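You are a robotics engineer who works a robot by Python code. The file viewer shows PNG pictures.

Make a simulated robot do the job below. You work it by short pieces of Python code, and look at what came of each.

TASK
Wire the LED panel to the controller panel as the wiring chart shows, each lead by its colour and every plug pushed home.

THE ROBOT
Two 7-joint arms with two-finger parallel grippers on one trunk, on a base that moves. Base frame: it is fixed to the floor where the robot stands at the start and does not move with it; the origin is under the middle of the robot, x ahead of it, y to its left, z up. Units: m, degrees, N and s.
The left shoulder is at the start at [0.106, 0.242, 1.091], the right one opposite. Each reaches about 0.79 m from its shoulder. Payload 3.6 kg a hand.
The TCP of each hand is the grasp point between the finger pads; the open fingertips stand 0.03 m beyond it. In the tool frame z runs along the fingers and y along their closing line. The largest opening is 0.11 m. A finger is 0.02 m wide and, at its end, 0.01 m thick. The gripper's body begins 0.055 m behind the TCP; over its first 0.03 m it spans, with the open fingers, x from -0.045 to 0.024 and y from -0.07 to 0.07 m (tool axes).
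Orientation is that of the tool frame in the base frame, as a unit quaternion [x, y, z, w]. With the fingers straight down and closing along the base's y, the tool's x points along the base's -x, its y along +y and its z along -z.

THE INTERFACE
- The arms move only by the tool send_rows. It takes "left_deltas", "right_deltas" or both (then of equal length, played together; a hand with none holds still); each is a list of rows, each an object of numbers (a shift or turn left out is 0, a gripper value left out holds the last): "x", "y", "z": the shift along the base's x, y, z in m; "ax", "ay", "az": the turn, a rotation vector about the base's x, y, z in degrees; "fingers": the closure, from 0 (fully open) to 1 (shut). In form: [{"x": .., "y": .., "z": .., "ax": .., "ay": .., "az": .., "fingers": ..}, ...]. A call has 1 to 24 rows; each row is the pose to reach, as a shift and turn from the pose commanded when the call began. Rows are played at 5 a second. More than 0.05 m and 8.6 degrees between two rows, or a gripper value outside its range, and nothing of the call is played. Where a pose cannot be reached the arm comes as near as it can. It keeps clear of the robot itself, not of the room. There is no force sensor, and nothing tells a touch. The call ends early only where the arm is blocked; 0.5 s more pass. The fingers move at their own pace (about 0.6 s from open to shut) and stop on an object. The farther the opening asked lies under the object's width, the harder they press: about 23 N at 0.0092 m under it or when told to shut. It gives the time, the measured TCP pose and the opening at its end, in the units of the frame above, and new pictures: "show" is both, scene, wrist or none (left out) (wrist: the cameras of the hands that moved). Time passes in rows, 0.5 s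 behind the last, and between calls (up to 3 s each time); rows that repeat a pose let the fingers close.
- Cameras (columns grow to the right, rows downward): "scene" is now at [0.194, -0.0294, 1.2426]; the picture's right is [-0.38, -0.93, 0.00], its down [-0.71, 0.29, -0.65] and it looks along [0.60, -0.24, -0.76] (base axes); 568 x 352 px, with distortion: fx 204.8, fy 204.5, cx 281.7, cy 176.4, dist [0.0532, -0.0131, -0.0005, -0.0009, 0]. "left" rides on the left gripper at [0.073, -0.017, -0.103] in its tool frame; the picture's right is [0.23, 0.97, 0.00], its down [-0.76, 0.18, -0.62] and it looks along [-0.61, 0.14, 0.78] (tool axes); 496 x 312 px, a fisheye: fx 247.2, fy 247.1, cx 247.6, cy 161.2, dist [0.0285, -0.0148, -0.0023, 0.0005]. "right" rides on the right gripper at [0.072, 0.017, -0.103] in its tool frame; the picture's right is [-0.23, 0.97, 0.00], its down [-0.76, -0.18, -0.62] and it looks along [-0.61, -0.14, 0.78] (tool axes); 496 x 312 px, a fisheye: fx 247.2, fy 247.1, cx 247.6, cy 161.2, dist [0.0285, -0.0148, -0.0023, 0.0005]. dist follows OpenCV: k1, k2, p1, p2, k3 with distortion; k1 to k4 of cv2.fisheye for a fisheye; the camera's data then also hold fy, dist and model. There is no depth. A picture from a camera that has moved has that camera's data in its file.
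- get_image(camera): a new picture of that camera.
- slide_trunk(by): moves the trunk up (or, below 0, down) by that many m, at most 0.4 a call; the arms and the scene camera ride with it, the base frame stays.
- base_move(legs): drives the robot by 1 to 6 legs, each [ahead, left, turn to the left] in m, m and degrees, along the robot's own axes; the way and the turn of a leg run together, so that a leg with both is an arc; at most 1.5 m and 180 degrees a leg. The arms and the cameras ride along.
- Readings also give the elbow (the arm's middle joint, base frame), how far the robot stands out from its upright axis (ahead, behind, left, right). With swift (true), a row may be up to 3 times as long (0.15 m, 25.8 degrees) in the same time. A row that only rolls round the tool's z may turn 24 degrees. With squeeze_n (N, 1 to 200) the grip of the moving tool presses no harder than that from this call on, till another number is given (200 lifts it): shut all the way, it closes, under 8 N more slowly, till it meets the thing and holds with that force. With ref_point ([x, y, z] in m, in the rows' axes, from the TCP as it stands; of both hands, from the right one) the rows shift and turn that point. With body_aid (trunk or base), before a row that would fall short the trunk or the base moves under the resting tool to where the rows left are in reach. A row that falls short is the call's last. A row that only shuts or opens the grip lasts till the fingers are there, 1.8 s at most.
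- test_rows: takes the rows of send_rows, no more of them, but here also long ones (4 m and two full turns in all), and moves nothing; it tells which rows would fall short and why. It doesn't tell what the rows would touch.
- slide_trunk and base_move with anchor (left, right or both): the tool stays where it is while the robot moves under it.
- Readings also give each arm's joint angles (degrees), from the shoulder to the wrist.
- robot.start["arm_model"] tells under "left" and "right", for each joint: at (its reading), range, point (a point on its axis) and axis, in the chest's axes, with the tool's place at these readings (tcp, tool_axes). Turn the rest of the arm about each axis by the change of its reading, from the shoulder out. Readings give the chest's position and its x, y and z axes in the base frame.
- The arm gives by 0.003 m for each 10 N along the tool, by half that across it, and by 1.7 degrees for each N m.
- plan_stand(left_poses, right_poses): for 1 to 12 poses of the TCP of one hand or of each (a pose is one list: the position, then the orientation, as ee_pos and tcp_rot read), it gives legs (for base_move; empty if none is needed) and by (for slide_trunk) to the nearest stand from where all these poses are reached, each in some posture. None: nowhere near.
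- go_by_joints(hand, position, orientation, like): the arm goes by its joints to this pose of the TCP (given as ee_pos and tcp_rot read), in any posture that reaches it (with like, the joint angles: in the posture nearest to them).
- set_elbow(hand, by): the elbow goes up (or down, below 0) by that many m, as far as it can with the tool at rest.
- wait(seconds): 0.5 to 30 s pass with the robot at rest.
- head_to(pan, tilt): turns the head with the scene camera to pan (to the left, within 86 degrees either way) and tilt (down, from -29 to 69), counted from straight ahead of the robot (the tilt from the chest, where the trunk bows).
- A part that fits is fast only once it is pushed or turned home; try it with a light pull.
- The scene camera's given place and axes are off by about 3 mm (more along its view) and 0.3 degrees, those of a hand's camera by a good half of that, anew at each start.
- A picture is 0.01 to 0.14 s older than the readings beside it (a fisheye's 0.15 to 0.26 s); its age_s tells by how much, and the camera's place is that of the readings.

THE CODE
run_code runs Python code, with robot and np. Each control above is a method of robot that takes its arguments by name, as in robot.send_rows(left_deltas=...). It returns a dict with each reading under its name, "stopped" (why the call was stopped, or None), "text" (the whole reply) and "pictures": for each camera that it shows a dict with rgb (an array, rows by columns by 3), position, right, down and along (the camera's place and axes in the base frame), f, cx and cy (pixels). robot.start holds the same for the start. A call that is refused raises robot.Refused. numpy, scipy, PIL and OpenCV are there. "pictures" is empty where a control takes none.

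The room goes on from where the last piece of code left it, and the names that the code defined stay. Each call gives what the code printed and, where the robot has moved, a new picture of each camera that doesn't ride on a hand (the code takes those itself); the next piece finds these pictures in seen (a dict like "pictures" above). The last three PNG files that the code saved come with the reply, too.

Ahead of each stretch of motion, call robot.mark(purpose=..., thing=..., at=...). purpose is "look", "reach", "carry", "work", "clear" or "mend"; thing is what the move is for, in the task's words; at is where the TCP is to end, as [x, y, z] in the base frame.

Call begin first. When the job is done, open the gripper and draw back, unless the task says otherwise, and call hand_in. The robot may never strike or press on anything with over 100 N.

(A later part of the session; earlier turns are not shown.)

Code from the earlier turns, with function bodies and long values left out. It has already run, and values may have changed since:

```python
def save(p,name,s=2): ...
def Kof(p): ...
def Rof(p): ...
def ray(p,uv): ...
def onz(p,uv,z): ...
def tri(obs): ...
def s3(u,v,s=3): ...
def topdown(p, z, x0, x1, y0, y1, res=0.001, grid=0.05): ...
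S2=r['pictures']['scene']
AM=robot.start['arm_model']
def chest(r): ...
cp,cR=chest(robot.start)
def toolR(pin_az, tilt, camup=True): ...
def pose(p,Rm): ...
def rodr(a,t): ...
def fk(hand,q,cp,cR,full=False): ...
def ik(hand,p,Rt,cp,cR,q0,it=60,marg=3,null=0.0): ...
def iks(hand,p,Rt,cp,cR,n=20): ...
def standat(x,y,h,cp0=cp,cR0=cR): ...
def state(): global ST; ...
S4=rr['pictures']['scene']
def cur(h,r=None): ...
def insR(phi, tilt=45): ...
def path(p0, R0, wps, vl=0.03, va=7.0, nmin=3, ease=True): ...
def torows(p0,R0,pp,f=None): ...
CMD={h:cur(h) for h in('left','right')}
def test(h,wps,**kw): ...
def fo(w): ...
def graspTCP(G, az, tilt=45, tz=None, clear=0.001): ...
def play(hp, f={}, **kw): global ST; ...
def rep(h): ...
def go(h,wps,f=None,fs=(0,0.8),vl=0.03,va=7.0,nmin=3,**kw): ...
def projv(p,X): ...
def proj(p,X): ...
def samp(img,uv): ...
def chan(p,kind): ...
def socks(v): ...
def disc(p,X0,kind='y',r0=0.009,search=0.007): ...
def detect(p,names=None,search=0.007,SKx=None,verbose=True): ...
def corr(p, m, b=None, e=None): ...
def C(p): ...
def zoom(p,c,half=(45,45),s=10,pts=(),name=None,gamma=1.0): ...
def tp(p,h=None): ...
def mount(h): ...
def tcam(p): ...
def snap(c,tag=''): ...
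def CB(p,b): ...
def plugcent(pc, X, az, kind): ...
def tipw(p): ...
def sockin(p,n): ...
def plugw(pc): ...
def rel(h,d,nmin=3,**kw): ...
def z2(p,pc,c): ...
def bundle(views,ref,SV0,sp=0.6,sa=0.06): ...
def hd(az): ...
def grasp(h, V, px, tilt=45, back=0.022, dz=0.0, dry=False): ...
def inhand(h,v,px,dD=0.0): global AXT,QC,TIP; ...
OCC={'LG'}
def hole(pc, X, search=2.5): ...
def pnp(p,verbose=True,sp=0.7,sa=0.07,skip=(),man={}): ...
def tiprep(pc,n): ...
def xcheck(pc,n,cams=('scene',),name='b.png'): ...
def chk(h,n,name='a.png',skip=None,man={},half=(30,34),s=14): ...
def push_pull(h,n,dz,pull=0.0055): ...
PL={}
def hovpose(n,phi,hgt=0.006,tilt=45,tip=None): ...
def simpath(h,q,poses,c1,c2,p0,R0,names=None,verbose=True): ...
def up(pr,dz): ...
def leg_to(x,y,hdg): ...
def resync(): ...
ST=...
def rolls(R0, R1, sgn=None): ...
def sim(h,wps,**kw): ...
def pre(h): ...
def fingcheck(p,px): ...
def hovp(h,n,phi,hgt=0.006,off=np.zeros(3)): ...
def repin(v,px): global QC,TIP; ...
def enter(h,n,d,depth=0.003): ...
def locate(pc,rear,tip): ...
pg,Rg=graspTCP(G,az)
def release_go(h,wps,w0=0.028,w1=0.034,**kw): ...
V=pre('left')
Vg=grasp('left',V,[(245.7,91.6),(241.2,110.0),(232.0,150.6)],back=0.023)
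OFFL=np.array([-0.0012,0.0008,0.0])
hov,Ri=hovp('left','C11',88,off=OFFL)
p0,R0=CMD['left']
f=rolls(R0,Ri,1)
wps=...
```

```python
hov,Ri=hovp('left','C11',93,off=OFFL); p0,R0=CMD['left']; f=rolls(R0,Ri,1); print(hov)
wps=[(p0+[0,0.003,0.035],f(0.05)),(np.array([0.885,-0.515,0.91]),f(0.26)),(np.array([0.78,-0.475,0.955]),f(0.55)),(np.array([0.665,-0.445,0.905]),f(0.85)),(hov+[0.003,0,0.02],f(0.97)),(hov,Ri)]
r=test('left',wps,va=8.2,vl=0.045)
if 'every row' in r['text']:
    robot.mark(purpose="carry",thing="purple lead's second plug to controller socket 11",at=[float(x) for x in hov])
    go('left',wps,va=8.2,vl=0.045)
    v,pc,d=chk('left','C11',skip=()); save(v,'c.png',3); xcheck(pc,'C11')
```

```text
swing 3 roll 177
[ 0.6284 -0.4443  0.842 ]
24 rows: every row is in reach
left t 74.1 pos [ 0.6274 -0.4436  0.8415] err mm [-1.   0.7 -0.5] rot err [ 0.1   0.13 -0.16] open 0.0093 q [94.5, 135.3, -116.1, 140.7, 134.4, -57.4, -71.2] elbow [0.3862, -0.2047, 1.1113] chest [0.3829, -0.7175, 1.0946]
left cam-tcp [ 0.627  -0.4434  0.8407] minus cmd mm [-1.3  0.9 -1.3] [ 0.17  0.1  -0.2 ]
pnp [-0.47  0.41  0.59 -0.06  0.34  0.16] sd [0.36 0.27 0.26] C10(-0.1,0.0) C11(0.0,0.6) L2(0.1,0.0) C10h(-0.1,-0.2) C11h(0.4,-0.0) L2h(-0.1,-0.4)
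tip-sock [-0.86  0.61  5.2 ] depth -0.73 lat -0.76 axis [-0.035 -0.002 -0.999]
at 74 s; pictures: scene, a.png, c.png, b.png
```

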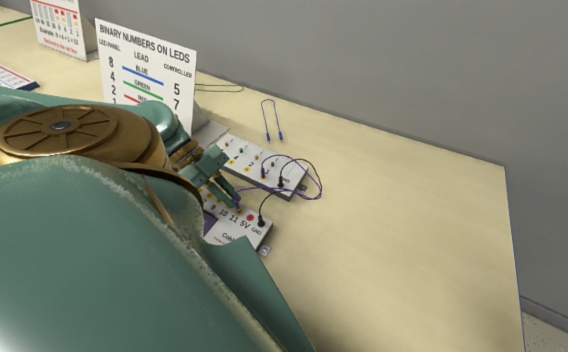

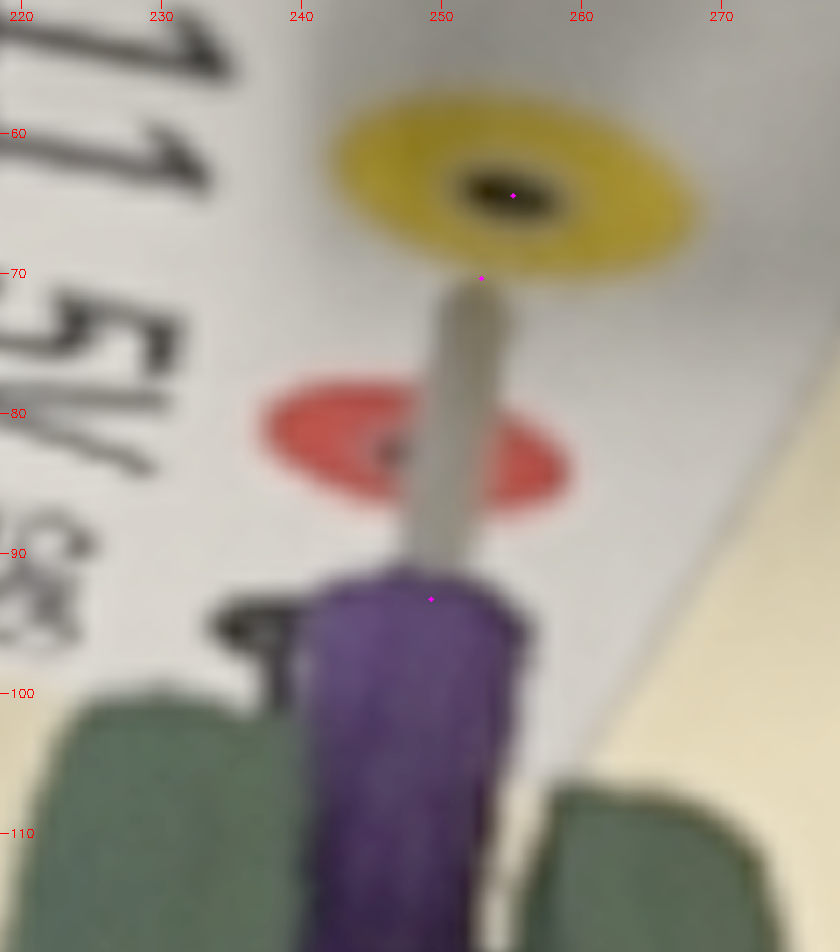

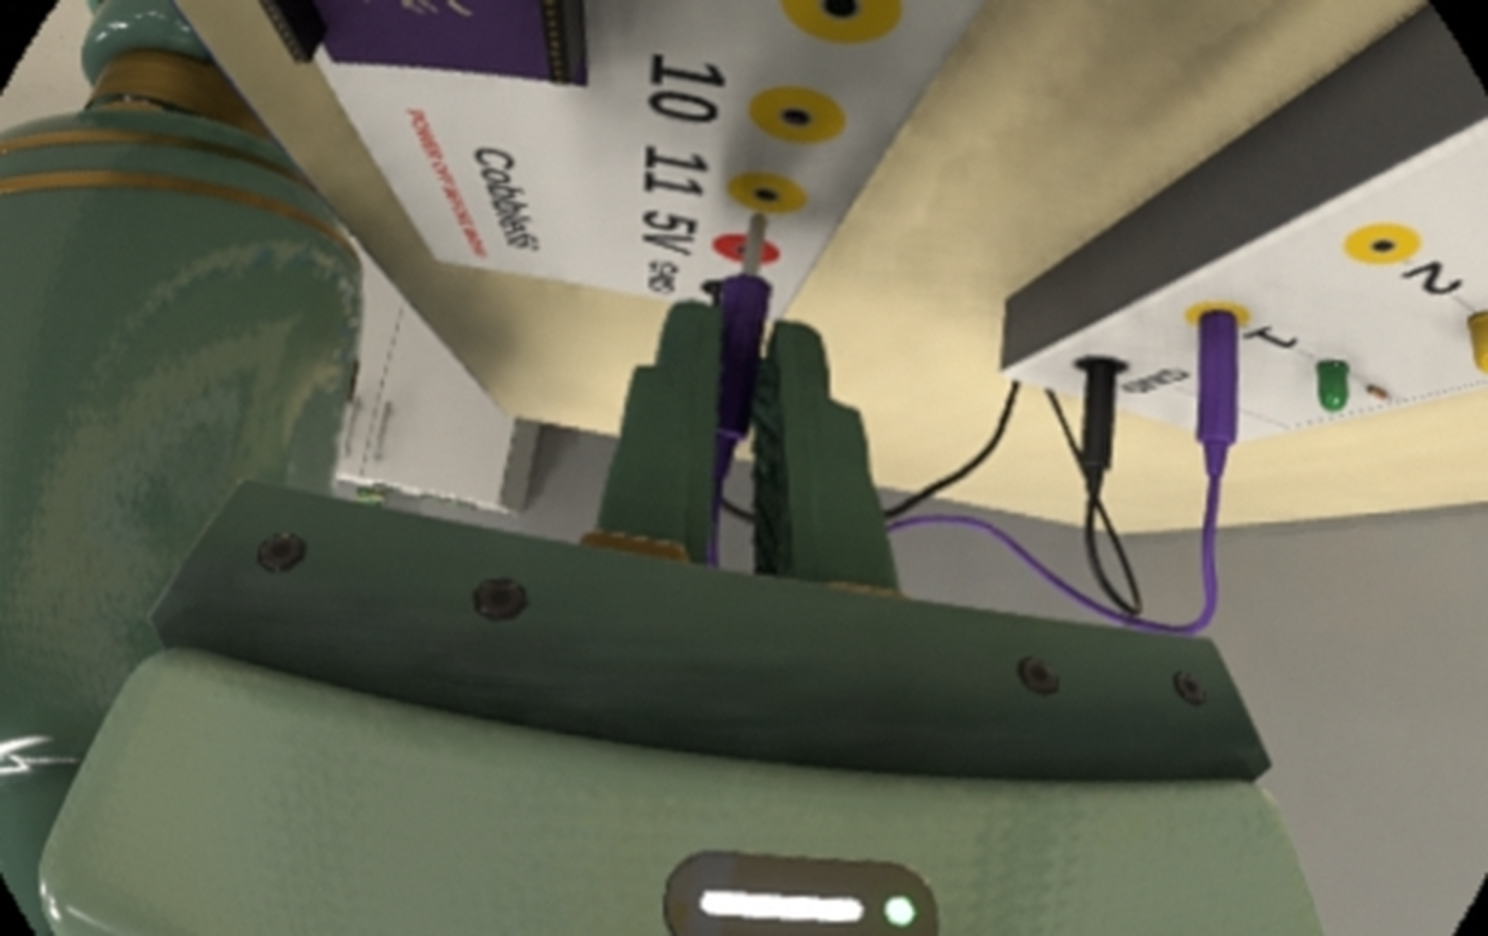

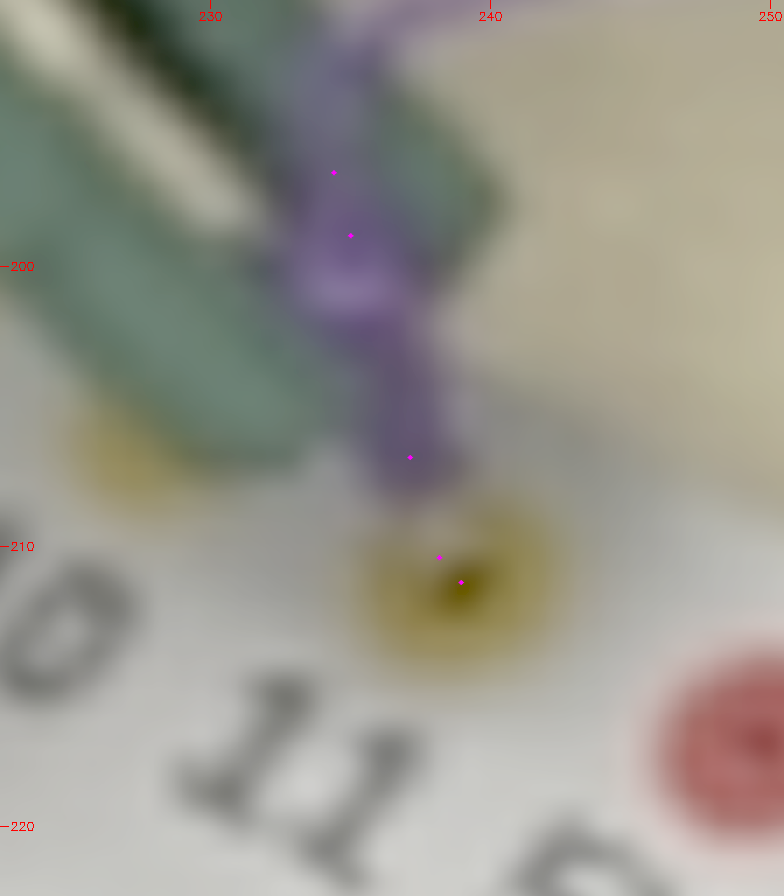

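```python
v,pc,d=enter('left','C11',d,0.0035)
```

```text
left t 75.5 pos [ 0.6282 -0.4446  0.8335] err mm [-1.   0.3  0.2] rot err [ 0.17  0.42 -0.1 ] open 0.0093 q [94.9, 134.0, -117.9, 140.0, 133.0, -56.2, -71.5] elbow [0.3938, -0.1997, 1.1075] chest [0.3827, -0.7175, 1.0946]
left cam-tcp [ 0.6282 -0.4435  0.8331] minus cmd mm [-1.   1.4 -0.3] [ 0.31  0.42 -0.16]
pnp [-0.37  0.49  0.65 -0.   -0.09 -0.04] sd [0.16 0.19 0.18] C10(0.0,0.1) L2(0.0,0.2) C9h(-0.1,-0.7) C10h(0.1,-0.2) L2h(-0.2,-0.2)
tip-sock [ 0.2   0.8  -2.43] depth -0.76 lat 0.31 axis [-0.034  0.002 -0.999]
at 76 s; pictures: scene, a.png
```

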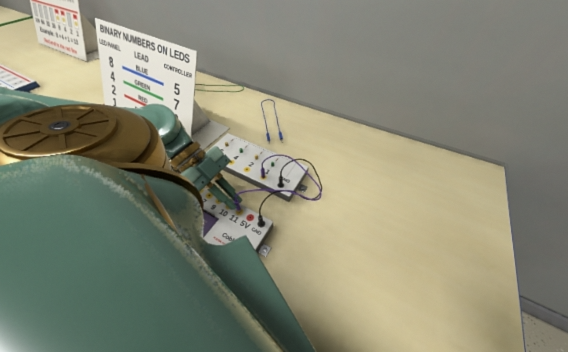

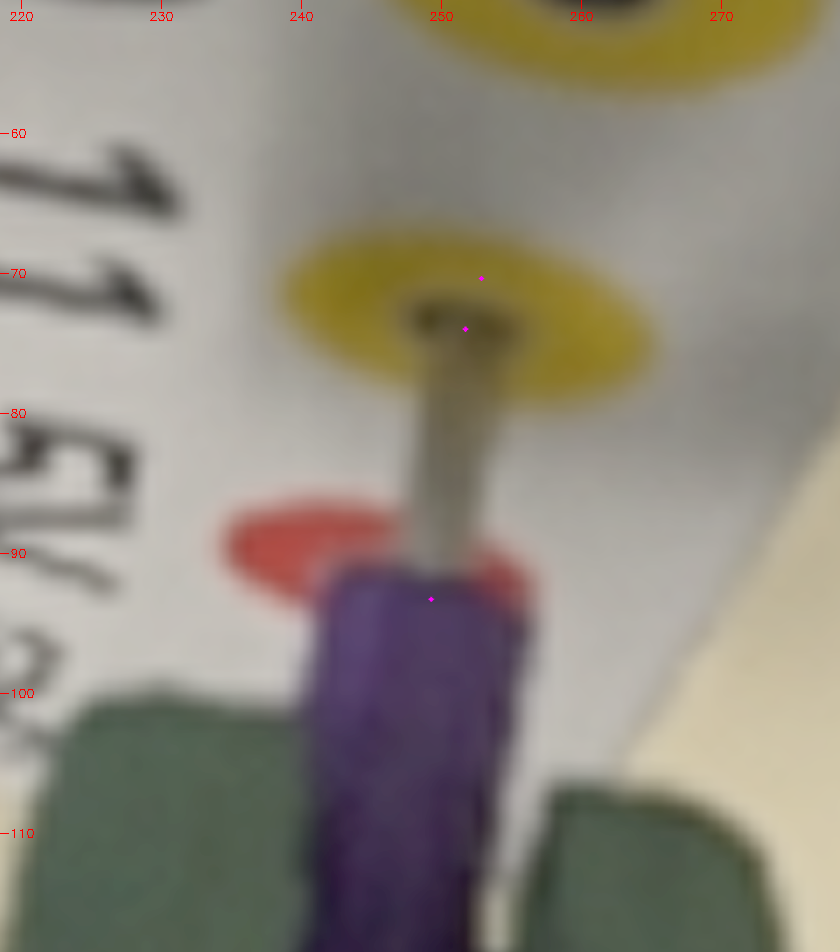

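```python
v=push_pull('left','C11',0.0185,pull=0.0055)
```

```text
left t 76.8 pos [ 0.6276 -0.4444  0.8201] err mm [-1.6  0.5  5.3] rot err [-0.26  0.12 -0.16] open 0.0093 q [96.3, 132.7, -121.8, 138.2, 131.6, -54.3, -73.8] elbow [0.3971, -0.1972, 1.1017] chest [0.3832, -0.7171, 1.094]
left cam-tcp [ 0.6278 -0.4437  0.8195] minus cmd mm [-1.4  1.2  4.6] [-0.18  0.2  -0.17]
pnp [-0.77  1.1   0.79 -0.01 -0.09  0.07] sd [0.16 0.21 0.18] C9(-0.3,-0.0) C10(0.3,0.3) L2(0.1,0.2) C9h(-0.1,-0.6) C10h(0.3,-0.2) L2h(-0.2,-0.3)
tip-sock [ -0.06   0.79 -15.72] depth -0.79 lat 0.06 axis [-0.03  -0.007 -1.   ]
left t 77.6 pos [ 0.6278 -0.4448  0.8203] err mm [-1.4  0.1 -0. ] rot err [ 0.16  0.5  -0.31] open 0.0093 q [95.9, 132.6, -121.3, 138.5, 131.2, -54.2, -73.1] elbow [0.3995, -0.2004, 1.1045] chest [0.3822, -0.7175, 1.0943]
left cam-tcp [ 0.6281 -0.4442  0.8197] minus cmd mm [-1.1  0.7 -0.6] [ 0.14  0.5  -0.38]
pnp [-0.91  1.35 -1.1   0.01 -0.11  0.03] sd [0.15 0.2  0.19] C9(-0.3,-0.1) C10(0.4,0.5) L2(0.0,0.3) C9h(-0.1,-0.6) C10h(0.4,-0.1) L2h(-0.2,-0.2)
tip-sock [ -0.32   0.89 -17.51] depth -0.93 lat -0.19 axis [-0.034 -0.001 -0.999]
rise in the pull, mm 0.25
at 78 s; pictures: scene, a.png
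```

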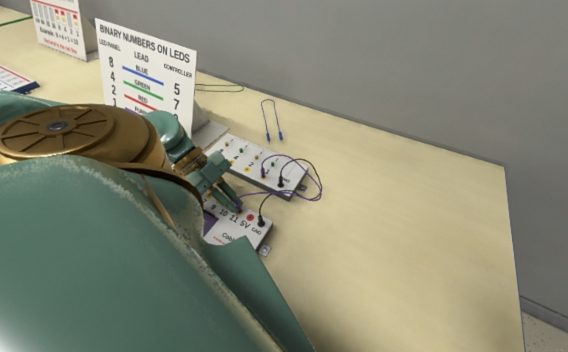

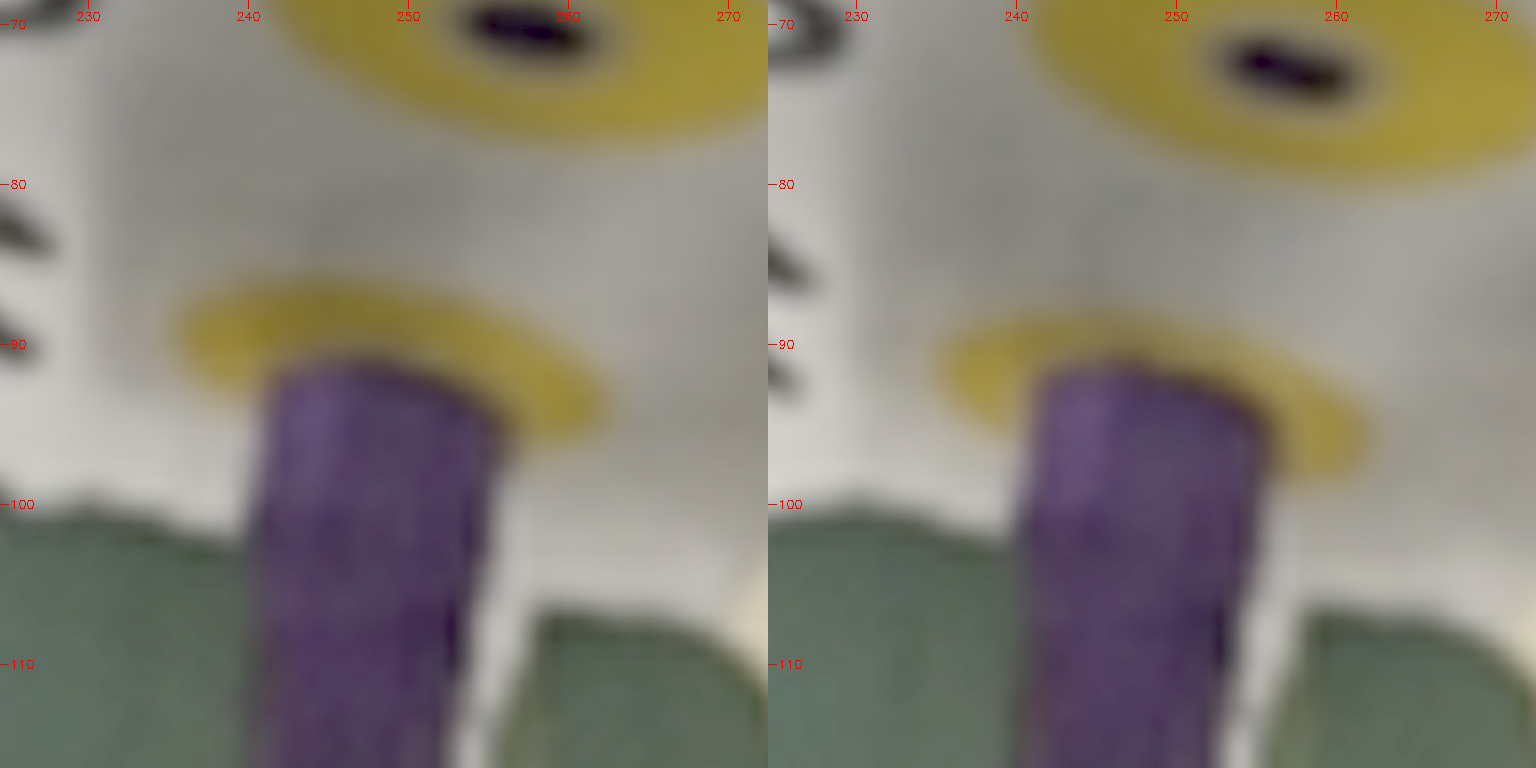

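```python
v=snap('left'); pc=pnp(v,skip=('C11',)); tiprep(pc,'C11'); OCC.add('C11')
G,az=PL['redA']; az=-95.5
pg,Rg=graspTCP(G+[0.001,0,0],az); p0,R0=CMD['left']; f=rolls(R0,Rg,-1)
back=p0-R0[:,2]*0.035+R0[:,2]*[1,1,0]*-0.012
wps=[(back,f(0.02)),(np.array([0.615,-0.33,0.875]),f(0.3)),(np.array([0.585,-0.18,0.87]),f(0.8)),(pg+[0,0,0.045],Rg)]
sim('left',wps,va=8.2,vl=0.04); r=test('left',wps,va=8.2,vl=0.04)
hov,Ri=hovpose('L2',120); f2=rolls(Rg,Ri,1)
w2=[(pg,Rg),(pg+[0,0,0.04],f2(0.05)),(np.array([0.62,-0.23,0.88]),f2(0.45)),(hov+[-0.015,0.02,0.035],f2(0.9)),(hov,Ri)]
sim('left',wps+w2,va=8.2,vl=0.04); r=test('left',wps+w2,va=8.2,vl=0.04)
```

```text
left cam-tcp [ 0.6281 -0.4442  0.8198] minus cmd mm [-1.1  0.7 -0.6] [ 0.14  0.5  -0.38]
pnp [-0.93  1.37 -1.08  0.01 -0.11  0.03] sd [0.15 0.2  0.18] C9(-0.3,-0.1) C10(0.4,0.5) L2(0.0,0.3) C9h(-0.1,-0.6) C10h(0.4,-0.1) L2h(-0.2,-0.2)
tip-sock [ -0.35   0.9  -17.49] depth -0.94 lat -0.21 axis [-0.035 -0.001 -0.999]
swing 6 roll -174
3 0.0 [  85.  139. -107.  131.  153.  -67.  -65.] elb [ 0.38 -0.21  1.15] wr [ 0.62 -0.24  1.  ] tcp [ 0.624 -0.378  0.862]
7 0.0001 [  84.  141. -105.  123.  161.  -80.  -35.] elb [ 0.37 -0.22  1.16] wr [ 0.61 -0.2   1.01] tcp [ 0.615 -0.33   0.875]
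11 0.0036 [ 100.  144. -105.  112.  161. -103.    9.] elb [ 0.34 -0.22  1.1 ] wr [ 0.61 -0.14  1.01] tcp [ 0.604 -0.274  0.874]
12 0.007 [ 102.  144. -105.  110.  161. -106.   18.] elb [ 0.34 -0.22  1.09] wr [ 0.61 -0.13  1.01] tcp [ 0.601 -0.259  0.874]
13 0.0103 [ 103.  144. -105.  107.  161. -109.   27.] elb [ 0.34 -0.22  1.09] wr [ 0.6  -0.12  1.01] tcp [ 0.598 -0.245  0.874]
14 0.0135 [ 104.  144. -105.  104.  161. -112.   35.] elb [ 0.34 -0.22  1.08] wr [ 0.6  -0.11  1.01] tcp [ 0.595 -0.231  0.873]
15 0.0219 [  92.  141. -107.  100.  161.  -99.   27.] elb [ 0.36 -0.21  1.13] wr [ 0.59 -0.09  1.01] tcp [ 0.592 -0.217  0.872]
16 0.0263 [  92.  140. -108.   98.  161. -100.   33.] elb [ 0.36 -0.21  1.13] wr [ 0.59 -0.08  1.  ] tcp [ 0.589 -0.203  0.872]
17 0.0308 [  93.  140. -108.   94.  161. -103.   41.] elb [ 0.37 -0.21  1.12] wr [ 0.58 -0.07  1.  ] tcp [ 0.587 -0.19   0.871]
18 0.0319 [  92.  139. -109.   93.  161. -102.   47.] elb [ 0.37 -0.21  1.12] wr [ 0.58 -0.06  1.  ] tcp [ 0.585 -0.177  0.87 ]
19 0.0361 [ 100.  138. -109.   85.  161. -111.   59.] elb [ 0.37 -0.21  1.1 ] wr [ 0.58 -0.04  0.99] tcp [ 0.583 -0.165  0.864]
20 0.0329 [ 100.  136. -111.   82.  161. -111.   64.] elb [ 0.38 -0.2   1.1 ] wr [ 0.58 -0.03  0.98] tcp [ 0.581 -0.153  0.853]
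21 0.0283 [ 101.  135. -114.   79.  161. -111.   70.] elb [ 0.39 -0.2   1.09] wr [ 0.58 -0.02  0.97] tcp [ 0.58  -0.141  0.84 ]
22 0.0304 [ 112.  134. -114.   71.  161. -124.   83.] elb [ 0.39 -0.2   1.05] wr [ 0.58 -0.    0.96] tcp [ 0.579 -0.132  0.829]
23 0.0286 [ 112.  133. -115.   69.  161. -124.   85.] elb [ 0.4  -0.2   1.05] wr [0.58 0.   0.95] tcp [ 0.578 -0.128  0.824]
24 rows: left hand would fall short: row 15, 16, 17, 18, 19, 20, 21, 22, 23, 24 (row 15: joint 5 at its end (1 is at the shoulder); short by 0.014 m and 8.0 degrees; another posture of the arm reaches the last pose; with body_aid the robot looks for a place from which the rows are in reach)
swing 25 roll 154
3 0.0 [  85.  139. -107.  131.  153.  -67.  -65.] elb [ 0.38 -0.21  1.15] wr [ 0.62 -0.24  1.  ] tcp [ 0.624 -0.378  0.861]
7 0.0001 [  84.  141. -105.  123.  161.  -79.  -36.] elb [ 0.37 -0.22  1.16] wr [ 0.61 -0.2   1.01] tcp [ 0.615 -0.331  0.875]
11 0.0033 [ 100.  144. -105.  112.  161. -102.    8.] elb [ 0.34 -0.22  1.1 ] wr [ 0.61 -0.14  1.01] tcp [ 0.604 -0.275  0.874]
12 0.0066 [ 101.  144. -105.  110.  161. -106.   17.] elb [ 0.34 -0.22  1.09] wr [ 0.61 -0.13  1.01] tcp [ 0.601 -0.261  0.874]
13 0.0098 [ 103.  144. -105.  107.  161. -109.   25.] elb [ 0.34 -0.22  1.09] wr [ 0.6  -0.12  1.01] tcp [ 0.598 -0.247  0.874]
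14 0.0131 [ 104.  144. -105.  105.  161. -112.   34.] elb [ 0.34 -0.22  1.08] wr [ 0.6  -0.11  1.01] tcp [ 0.595 -0.233  0.873]
15 0.0165 [ 104.  144. -105.  102.  161. -112.   40.] elb [ 0.34 -0.22  1.08] wr [ 0.6  -0.1   1.01] tcp [ 0.592 -0.219  0.872]
16 0.0284 [  98.  141. -106.   96.  161. -107.   39.] elb [ 0.36 -0.21  1.1 ] wr [ 0.59 -0.08  1.01] tcp [ 0.589 -0.206  0.872]
17 0.0308 [  96.  140. -108.   94.  161. -105.   42.] elb [ 0.36 -0.21  1.11] wr [ 0.59 -0.07  1.  ] tcp [ 0.587 -0.192  0.871]
18 0.0334 [  94.  139. -109.   92.  161. -104.   47.] elb [ 0.37 -0.21  1.12] wr [ 0.58 -0.06  1.  ] tcp [ 0.585 -0.18   0.87 ]
19 0.033 [  94.  138. -109.   90.  161. -104.   53.] elb [ 0.37 -0.21  1.12] wr [ 0.58 -0.05  1.  ] tcp [ 0.583 -0.165  0.866]
20 0.0392 [ 105.  137. -109.   80.  161. -118.   69.] elb [ 0.38 -0.21  1.08] wr [ 0.58 -0.02  0.99] tcp [ 0.581 -0.149  0.858]
21 0.035 [ 106.  135. -112.   75.  161. -118.   73.] elb [ 0.39 -0.2   1.07] wr [ 0.58 -0.01  0.98] tcp [ 0.579 -0.136  0.846]
22 0.0287 [ 107.  133. -115.   72.  161. -117.   77.] elb [ 0.4  -0.2   1.07] wr [ 0.58 -0.    0.96] tcp [ 0.578 -0.129  0.83 ]
23 0.0136 [ 130.  136. -113.   65.  161. -145.  101.] elb [ 0.41 -0.21  0.99] wr [0.59 0.   0.93] tcp [ 0.578 -0.128  0.794]
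24 0.0146 [ 129.  136. -112.   66.  161. -144.   97.] elb [ 0.4  -0.21  0.99] wr [0.58 0.   0.93] tcp [ 0.578 -0.128  0.798]
25 0.0276 [ 128.  139. -105.   70.  161. -148.   95.] elb [ 0.39 -0.22  0.99] wr [0.58 0.   0.96] tcp [ 0.578 -0.129  0.827]
26 0.0271 [ 128.  141. -102.   75.  161. -148.   91.] elb [ 0.38 -0.22  0.99] wr [ 0.57 -0.01  0.97] tcp [ 0.58  -0.135  0.84 ]
27 0.0255 [ 129.  143. -100.   80.  161. -148.   88.] elb [ 0.37 -0.23  0.99] wr [ 0.57 -0.02  0.99] tcp [ 0.584 -0.145  0.852]
28 0.0238 [ 130.  144.  -98.   87.  161. -148.   85.] elb [ 0.37 -0.23  0.98] wr [ 0.59 -0.04  1.01] tcp [ 0.589 -0.159  0.861]
29 0.0203 [ 101.  141. -106.   90.  161. -108.   44.] elb [ 0.36 -0.21  1.09] wr [ 0.58 -0.05  1.01] tcp [ 0.596 -0.175  0.869]
30 0.0125 [ 107.  144. -103.   97.  161. -113.   46.] elb [ 0.34 -0.22  1.07] wr [ 0.59 -0.07  1.02] tcp [ 0.603 -0.193  0.875]
31 0.0097 [ 108.  144. -102.  100.  161. -112.   41.] elb [ 0.34 -0.22  1.07] wr [ 0.6  -0.09  1.02] tcp [ 0.61  -0.21   0.878]
32 0.0077 [ 106.  144. -103.  103.  161. -107.   32.] elb [ 0.34 -0.22  1.08] wr [ 0.6  -0.1   1.02] tcp [ 0.618 -0.225  0.88 ]
33 0.0033 [ 102.  144. -103.  106.  161. -100.   21.] elb [ 0.34 -0.22  1.09] wr [ 0.6  -0.11  1.02] tcp [ 0.625 -0.239  0.88 ]
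35 0.0 [ 100.  144. -103.  113.  157.  -89.    4.] elb [ 0.34 -0.22  1.1 ] wr [ 0.61 -0.15  1.02] tcp [ 0.646 -0.268  0.88 ]
39 0.0 [ 114.  142. -106.  123.  142.  -82.  -12.] elb [ 0.36 -0.22  1.04] wr [ 0.64 -0.21  1.02] tcp [ 0.695 -0.327  0.878]
43 0.0 [ 125.  141. -117.  127.  126.  -73.  -35.] elb [ 0.38 -0.22  1.  ] wr [ 0.66 -0.25  0.98] tcp [ 0.73  -0.371  0.849]
44 0.0002 [ 126.  140. -119.  127.  124.  -71.  -38.] elb [ 0.38 -0.22  0.99] wr [ 0.67 -0.26  0.98] tcp [ 0.733 -0.374  0.841]
45 rows: left hand would fall short: row 9, 10, 11, 12, 13, 14, 15, 16, 17 (row 9: joint 2, 5 at its end (1 is at the shoulder); short by 0.028 m and 16.0 degrees; another posture of the arm reaches the last pose; with body_aid the robot looks for a place from which the rows are in reach)
at 78 s; pictures: scene
```

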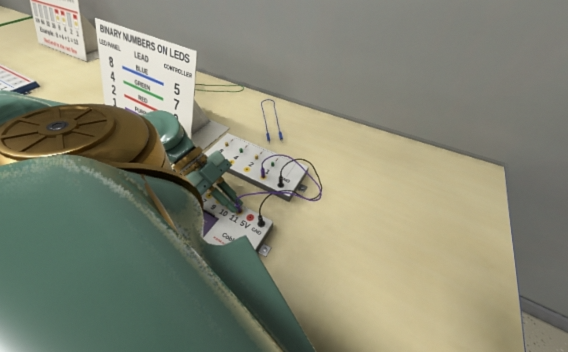

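```python
cp0,cR0=cp,cR
def simseq(h,q,c1,c2,p0,R0,segs,verbose=True):
    # segs: (name, pos, R, roll sense)
    worst=0; txt=[]
    rg=np.array(AM[h]['range'])
    for nm,p,Rm,sg in segs:
        z0,z1=R0[:,2],Rm[:,2]; ax=np.cross(z0,z1); an=np.arctan2(np.linalg.norm(ax),z0@z1); ax=ax/max(np.linalg.norm(ax),1e-9)
        D=(rodr(ax,an)@R0).T@Rm; th=np.arctan2(D[1,0],D[0,0])
        if sg and np.sign(th)!=sg: th+=sg*2*np.pi
        n=int(max(np.linalg.norm(p-p0)/0.04,np.degrees(np.hypot(an,th))/10))+1; em=0
        for s in np.linspace(0,1,n+1)[1:]:
            q,e=ik(h,p0+(p-p0)*s+[0,0,0.08*np.sin(np.pi*s)],rodr(ax,an*s)@R0@rodr([0,0,1],th*s),c1,c2,q,it=14,null=0.15); em=max(em,e)
        o=fk(h,q,c1,c2,True); worst=max(worst,em); txt.append('   %s e%.3f %s elb %s'%(nm,em,q.round(0),o[2][3].round(2))); p0,R0=p,Rm
    if verbose: print('\n'.join(txt))
    return worst,q
c1,c2=chest(ST); p0,R0=CMD['left']
plift=np.array([0.63,-0.37,0.90]); f=rolls(R0,Rg,-1); Rl=f(0.25)
ql,e=ik('left',plift,Rl,c1,c2,ST['left_joint angles']); print(ql,e)
for st in[(0.17,-0.38,0),(0.2,-0.33,0),(0.2,-0.3,-12),(0.22,-0.42,4)]:
    c1,c2=standat(*st); a,b=fk('left',ql,c1,c2); print(st,a)
    for az2 in(-150,170,120):
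        g2=graspTCP((0.53,-0.14),az2)
        simseq('left',ql,c1,c2,a,b,[('redA',pg,Rg,-1),('L2',*hovpose('L2',120),1),('redB%d'%az2,*g2,-1),('C9',*hovpose('C9',105),1)])
```

```text
swing 6 roll -174
[ 80.7136 140.8563 -98.005  130.8606 161.     -73.4783 -39.0292] 2.7326538256244713e-05
(0.17, -0.38, 0) [0.3616 0.0339 0.9018]
   redA e0.000 [ 54.  73. -66. 111. 132. -64. 118.] elb [0.36 0.15 1.01]
   L2 e0.000 [ 66.  27. -63. 102.  75. -68.  22.] elb [ 0.51 -0.02  0.93]
   redB-150 e0.000 [  77.   58.  -87.  101.  149. -107.  102.] elb [0.45 0.11 1.01]
   C9 e0.000 [ 58.  33. -61. 121.  79. -74.  18.] elb [0.48 0.01 0.9 ]
   redA e0.000 [ 54.  73. -66. 111. 132. -64. 118.] elb [0.36 0.15 1.01]
   L2 e0.000 [ 66.  27. -63. 102.  75. -68.  22.] elb [ 0.51 -0.02  0.93]
   redB170 e0.000 [  93.   42. -107.   98.  152. -121.   87.] elb [0.52 0.05 1.03]
   C9 e0.000 [ 62.  34. -66. 121.  79. -70.  19.] elb [0.49 0.02 0.92]
   redA e0.000 [ 54.  73. -66. 111. 132. -64. 118.] elb [0.36 0.15 1.01]
   L2 e0.000 [ 66.  27. -63. 102.  75. -68.  22.] elb [ 0.51 -0.02  0.93]
   redB120 e0.249 [ 64.  41. -84. 119. 161. 161. 122.] elb [0.47 0.05 0.93]
   C9 e0.088 [ 24. -12. -15. 121. 160. 135.  85.] elb [ 0.36 -0.21  0.8 ]
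(0.2, -0.33, 0) [0.3916 0.0839 0.9018]
   redA e0.000 [ 50.  71. -64. 121. 120. -58. 129.] elb [0.39 0.2  1.  ]
   L2 e0.000 [ 69.  23. -70. 104.  68. -68.  33.] elb [0.56 0.01 0.93]
   redB-150 e0.000 [ 76.  55. -89. 109. 143. -98. 107.] elb [0.49 0.15 1.  ]
   C9 e0.000 [ 61.  26. -69. 122.  71. -75.  30.] elb [0.53 0.02 0.9 ]
   redA e0.000 [ 50.  71. -64. 121. 120. -58. 129.] elb [0.39 0.2  1.  ]
   L2 e0.000 [ 69.  23. -70. 104.  68. -68.  33.] elb [0.56 0.01 0.93]
   redB170 e0.000 [  92.   37. -107.  103.  150. -114.   93.] elb [0.56 0.08 1.03]
   C9 e0.000 [ 63.  26. -71. 122.  71. -74.  31.] elb [0.53 0.03 0.91]
   redA e0.000 [ 50.  71. -64. 121. 120. -58. 129.] elb [0.39 0.2  1.  ]
   L2 e0.000 [ 69.  23. -70. 104.  68. -68.  33.] elb [0.56 0.01 0.93]
   redB120 e0.235 [ 62.  35. -86. 122. 161. 161. 131.] elb [0.51 0.07 0.91]
   C9 e0.096 [ 21. -14. -25. 122. 159. 128.  96.] elb [ 0.37 -0.17  0.8 ]
(0.2, -0.3, -12) [0.4734 0.065  0.9018]
   redA e0.003 [ 55.  87. -80. 129. 119. -37. 120.] elb [0.45 0.21 1.06]
   L2 e0.000 [ 74.  37. -77. 114.  61. -64.  49.] elb [0.62 0.03 0.96]
   redB-150 e0.000 [ 72.  70. -89. 120. 138. -86. 105.] elb [0.52 0.17 1.02]
   C9 e0.000 [ 65.  38. -74. 130.  62. -71.  45.] elb [0.59 0.04 0.93]
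   redA e0.003 [ 55.  87. -80. 129. 119. -37. 120.] elb [0.45 0.21 1.06]
   L2 e0.000 [ 74.  37. -77. 114.  61. -64.  49.] elb [0.62 0.03 0.96]
   redB170 e0.000 [  88.   51. -106.  114.  145. -108.   96.] elb [0.6  0.09 1.02]
   C9 e0.000 [ 65.  38. -75. 130.  62. -70.  45.] elb [0.6  0.04 0.93]
   redA e0.003 [ 55.  87. -80. 129. 119. -37. 120.] elb [0.45 0.21 1.06]
   L2 e0.000 [ 74.  37. -77. 114.  61. -64.  49.] elb [0.62 0.03 0.96]
   redB120 e0.235 [ 51.  45. -78. 131. 161. 161. 140.] elb [0.54 0.08 0.9 ]
   C9 e0.098 [ 18.  -9. -20. 130. 159. 126. 103.] elb [ 0.39 -0.15  0.79]
(0.22, -0.42, 4) [0.3822 0.0063 0.9018]
   redA e0.000 [ 54.  78. -69. 114. 136. -65. 112.] elb [0.36 0.13 1.03]
   L2 e0.000 [ 64.  32. -64. 112.  75. -69.  24.] elb [ 0.52 -0.01  0.92]
   redB-150 e0.000 [  77.   62.  -90.  107.  147. -107.  100.] elb [0.44 0.1  1.01]
   C9 e0.000 [ 57.  38. -64. 130.  78. -72.  19.] elb [0.48 0.01 0.91]
   redA e0.000 [ 54.  78. -69. 114. 136. -65. 112.] elb [0.36 0.13 1.03]
   L2 e0.000 [ 64.  32. -64. 112.  75. -69.  24.] elb [ 0.52 -0.01  0.92]
   redB170 e0.000 [  93.   46. -109.  106.  148. -120.   87.] elb [0.53 0.05 1.04]
   C9 e0.000 [ 61.  40. -69. 130.  77. -68.  20.] elb [0.49 0.02 0.92]
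   redA e0.000 [ 54.  78. -69. 114. 136. -65. 112.] elb [0.36 0.13 1.03]
   L2 e0.000 [ 64.  32. -64. 112.  75. -69.  24.] elb [ 0.52 -0.01  0.92]
   redB120 e0.253 [ 66.  46. -90. 128. 161. 161. 124.] elb [0.48 0.05 0.94]
   C9 e0.087 [ 19.  -8. -17. 130. 160. 141.  82.] elb [ 0.37 -0.22  0.79]
at 78 s; pictures: none, as the robot has not moved
```

```python
back=p0-R0[:,2]*0.035+R0[:,2]*[1,1,0]*-0.012
wps=[(back,f(0.02)),(plift,Rl)]
r=test('left',wps)
if 'every row' in r['text']:
    robot.mark(purpose="clear",thing="purple lead",at=[float(x) for x in plift])
    release_go('left',wps)
    robot.mark(purpose="reach",thing="red lead (stand for it)",at=[float(x) for x in pg])
    ST=robot.base_move(legs=[leg_to(0.2,-0.42,3.5)]); print(ST['text'])
    ST=robot.head_to(pan=5,tilt=56); resync()
    Sx=snap('scene'); save(Sx,'a.png',3); ps=pnp(Sx,sp=2,sa=0.2)
```

```text
10 rows: every row is in reach
left t 80.2 pos [ 0.6294 -0.3705  0.9007] err mm [-0.6 -0.5  0.7] rot err [-0.04 -0.14 -0.06] open 0.0342 q [74.8, 140.2, -97.1, 130.7, 163.7, -69.8, -45.3] elbow [0.3891, -0.2199, 1.1957] chest [0.3815, -0.7171, 1.0971]
t: 82.8
left_ee_pos: [0.3672, 0.0063, 0.9003]
left_tcp_rot: [0.159, 0.91, -0.312, 0.222]
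left_opening: 0.0342
left_joint angles: [74.8, 140.2, -97.2, 130.7, 163.7, -69.8, -45.4]
left_elbow: [0.0848, 0.0402, 1.1962]
right_ee_pos: [0.5824, -0.6645, 0.9494]
right_tcp_rot: [0.715, -0.676, -0.129, -0.121]
right_opening: 0.0404
right_joint angles: [66.8, 79.6, -41.5, 136.3, 138.4, -103.9, -2.0]
right_elbow: [0.413, -0.9523, 1.0629]
trunk travel left (down, up): [-0.21, 0.554]
robot x, y, heading: [0.199, -0.4169, 3.3]
stands out: [0.423, 0.309, 0.594, 0.616]
chest position: [0.2877, -0.4131, 1.0965]
chest axes: [[0.9689, 0.0564, -0.2408], [-0.0579, 0.9983, 0.0006], [0.2404, 0.0133, 0.9706]]
head pan, tilt: [55.0, 52.0]
pnp [ 0.17  0.12 -0.02 -0.02 -0.01 -0.01] sd [0.93 1.16 0.86] C3(0.0,0.0) C5(-0.0,0.0) C6(-0.0,-0.0) C7(-0.0,0.0) C9(0.0,-0.0) C10(-0.0,-0.0) C5V(0.0,-0.0) L8(0.0,-0.0) L4(0.0,-0.0) L2(-0.0,0.1)
at 84 s; pictures: scene, a.png
```

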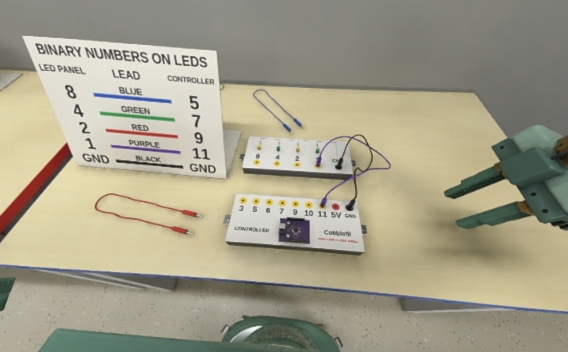

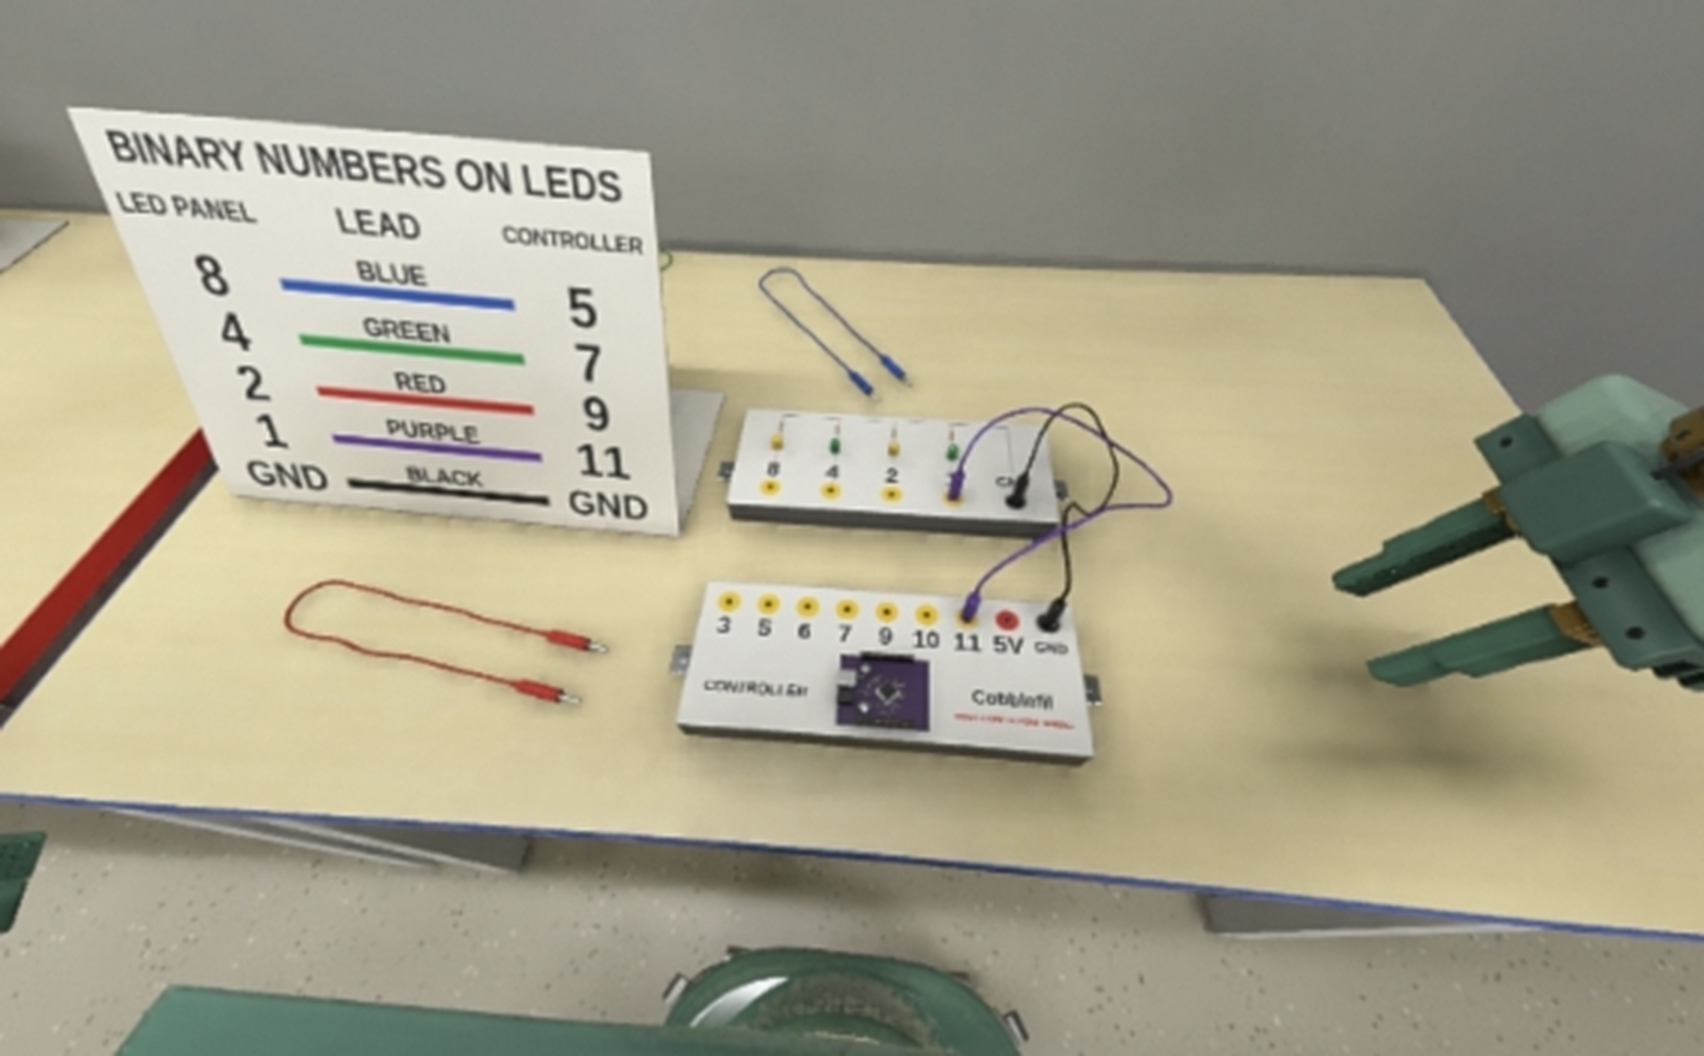

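```python
print('chart TR',tri([(ps,s3(650,153)),(C(S4),s3(366,28))]))
print('chart TL',tri([(ps,s3(69,108)),(CB(dict(S2,cam='scene'),0),s3(1243,417))]))
G,az=locate(ps,s3(551,635),s3(606,649))
pg,Rg=graspTCP(G,az); p0,R0=CMD['left']; f=rolls(R0,Rg,-1)
wps=[(np.array([0.53,-0.09,0.885]),f(0.7)),(pg+[0,0,0.045],Rg)]
sim('left',wps,va=8); r=test('left',wps,va=8)
if 'every row' in r['text']:
    robot.mark(purpose="reach",thing="red lead's first plug",at=[float(x) for x in pg])
    go('left',wps,va=8); V=pre('left')
```

```text
chart TR (array([ 0.8314, -0.2032,  1.0166]), [array([0., 0.]), array([-0., -0.])])
chart TL (array([0.8241, 0.2202, 1.0126]), [array([-0.1, -0.2]), array([-0. ,  0.1])])
[[ 0.5776 -0.1312  0.7555]
 [ 0.5719 -0.1798  0.7555]] 0.048923192904868906 -96.6701489236853 [ 0.5764 -0.1416  0.7555]
swing 23 roll -112
3 0.0 [ 71. 129. -87. 135. 156. -62.  -9.] elb [0.13 0.08 1.19] wr [0.38 0.1  1.04] tcp [ 0.422 -0.023  0.899]
7 0.0 [ 59. 114. -70. 133. 151. -59.  36.] elb [0.21 0.12 1.17] wr [0.46 0.06 1.04] tcp [ 0.484 -0.059  0.893]
11 0.0 [ 52.  97. -57. 126. 148. -66.  80.] elb [0.28 0.14 1.11] wr [0.53 0.04 1.02] tcp [ 0.536 -0.094  0.883]
15 0.0 [ 51.  79. -56. 116. 139. -74. 118.] elb [0.34 0.13 1.04] wr [0.59 0.01 0.97] tcp [ 0.575 -0.125  0.83 ]
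16 0.0001 [ 51.  77. -56. 115. 139. -74. 120.] elb [0.34 0.13 1.03] wr [0.59 0.01 0.96] tcp [ 0.578 -0.128  0.824]
17 rows: every row is in reach
left t 88.2 pos [ 0.5783 -0.128   0.8265] err mm [ 0.3 -0.4  2.2] rot err [-0.06  0.06 -0.2 ] open 0.0342 q [34.5, 73.4, -36.0, 114.8, 137.1, -81.9, 126.3] elbow [0.3354, 0.1267, 1.0002] chest [0.2878, -0.4124, 1.097]
left cam-tcp [ 0.5774 -0.1268  0.8263] minus cmd mm [-0.7  0.7  2. ] [-0.01  0.11 -0.3 ]
at 88 s; pictures: scene, c.png, a.png
```

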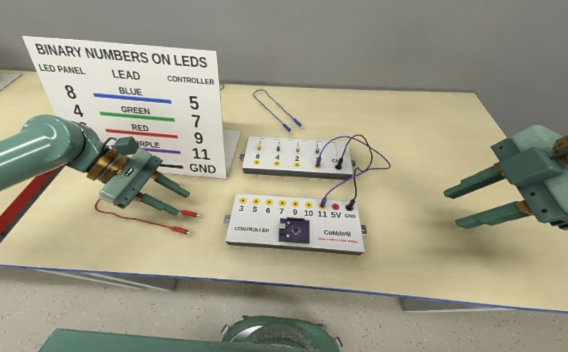

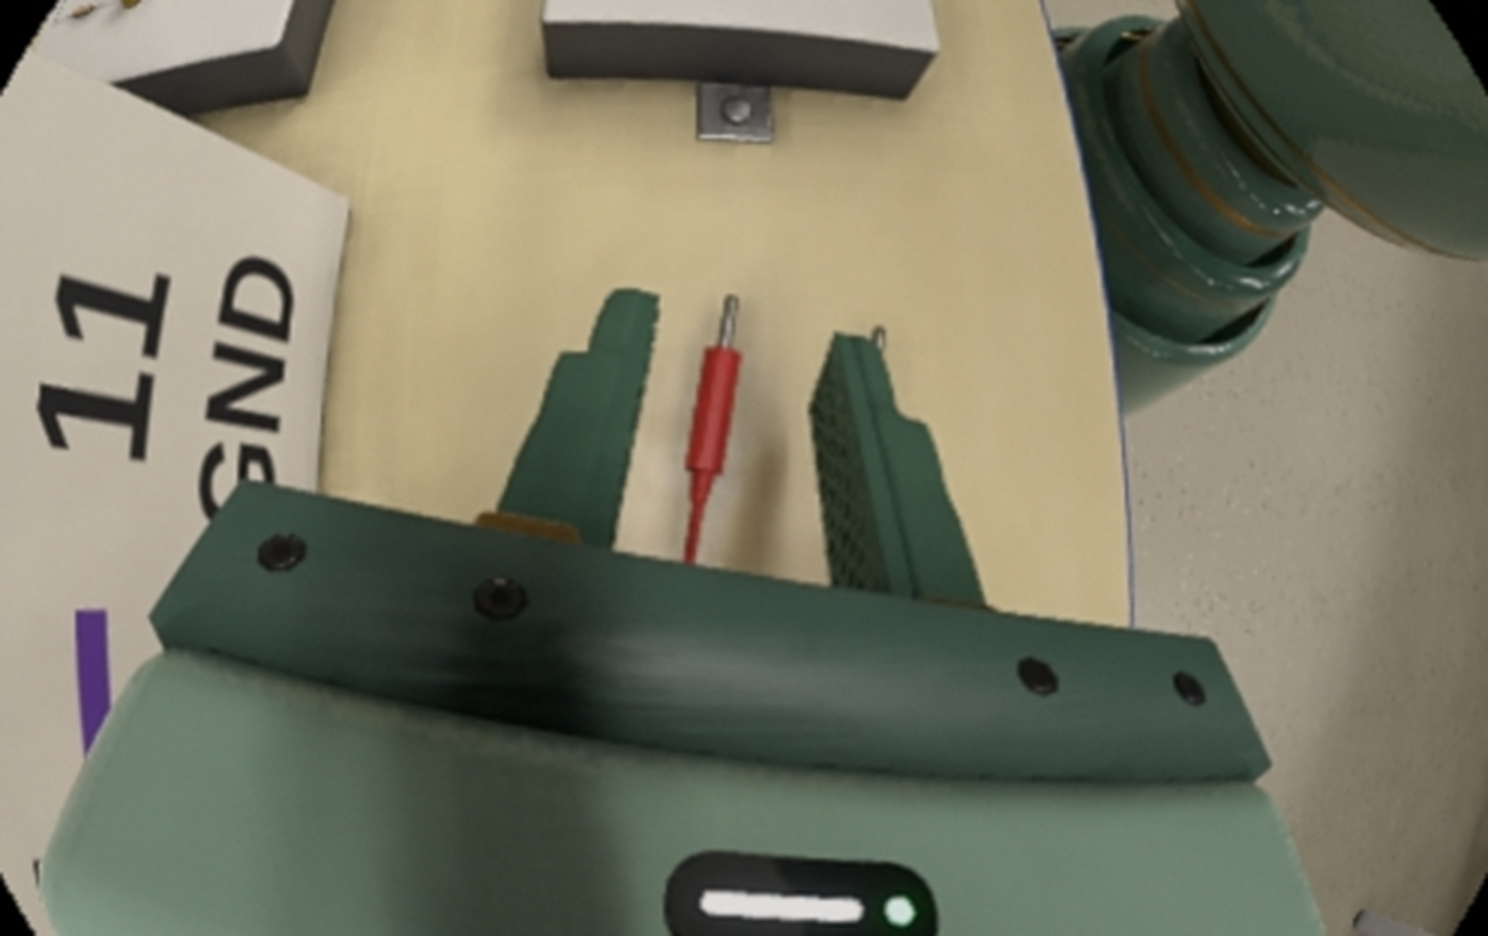

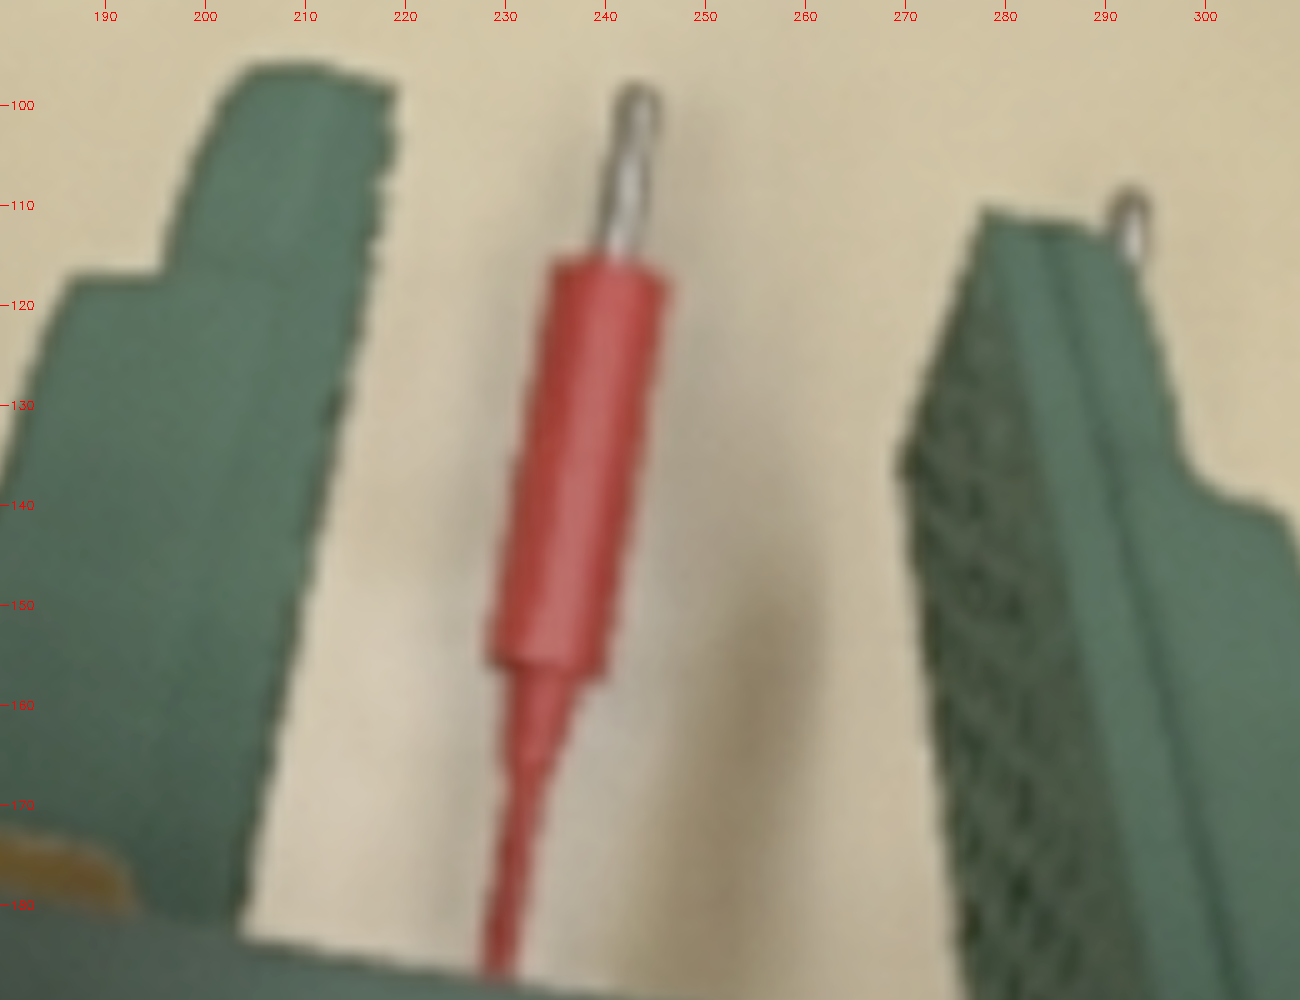

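```python
Vg=grasp('left',V,[(243.4,97.8),(240.7,116.3),(234.0,156.6)],back=0.023,dz=-0.0015)
```

```text
[[ 0.5691 -0.1783  0.7555]
 [ 0.5706 -0.1619  0.7555]
 [ 0.5745 -0.1282  0.7555]] [0.0165 0.0339] az -96.29792661981375
pg [ 0.5752 -0.1255  0.7773] from [ 0.578  -0.1276  0.8243]
left t 90.0 pos [ 0.5764 -0.1269  0.7781] err mm [ 1.2 -1.4  0.8] rot err [-0.06  0.03 -0.21] open 0.0092 q [30.3, 70.1, -37.7, 110.3, 132.5, -78.4, 120.1] elbow [0.335, 0.1188, 0.982] chest [0.2879, -0.4125, 1.097]
left cam-tcp [ 0.5763 -0.1262  0.7787] minus cmd mm [ 1.2 -0.8  1.5] [-0.14  0.14 -0.19]
at 90 s; pictures: scene, a.png
```

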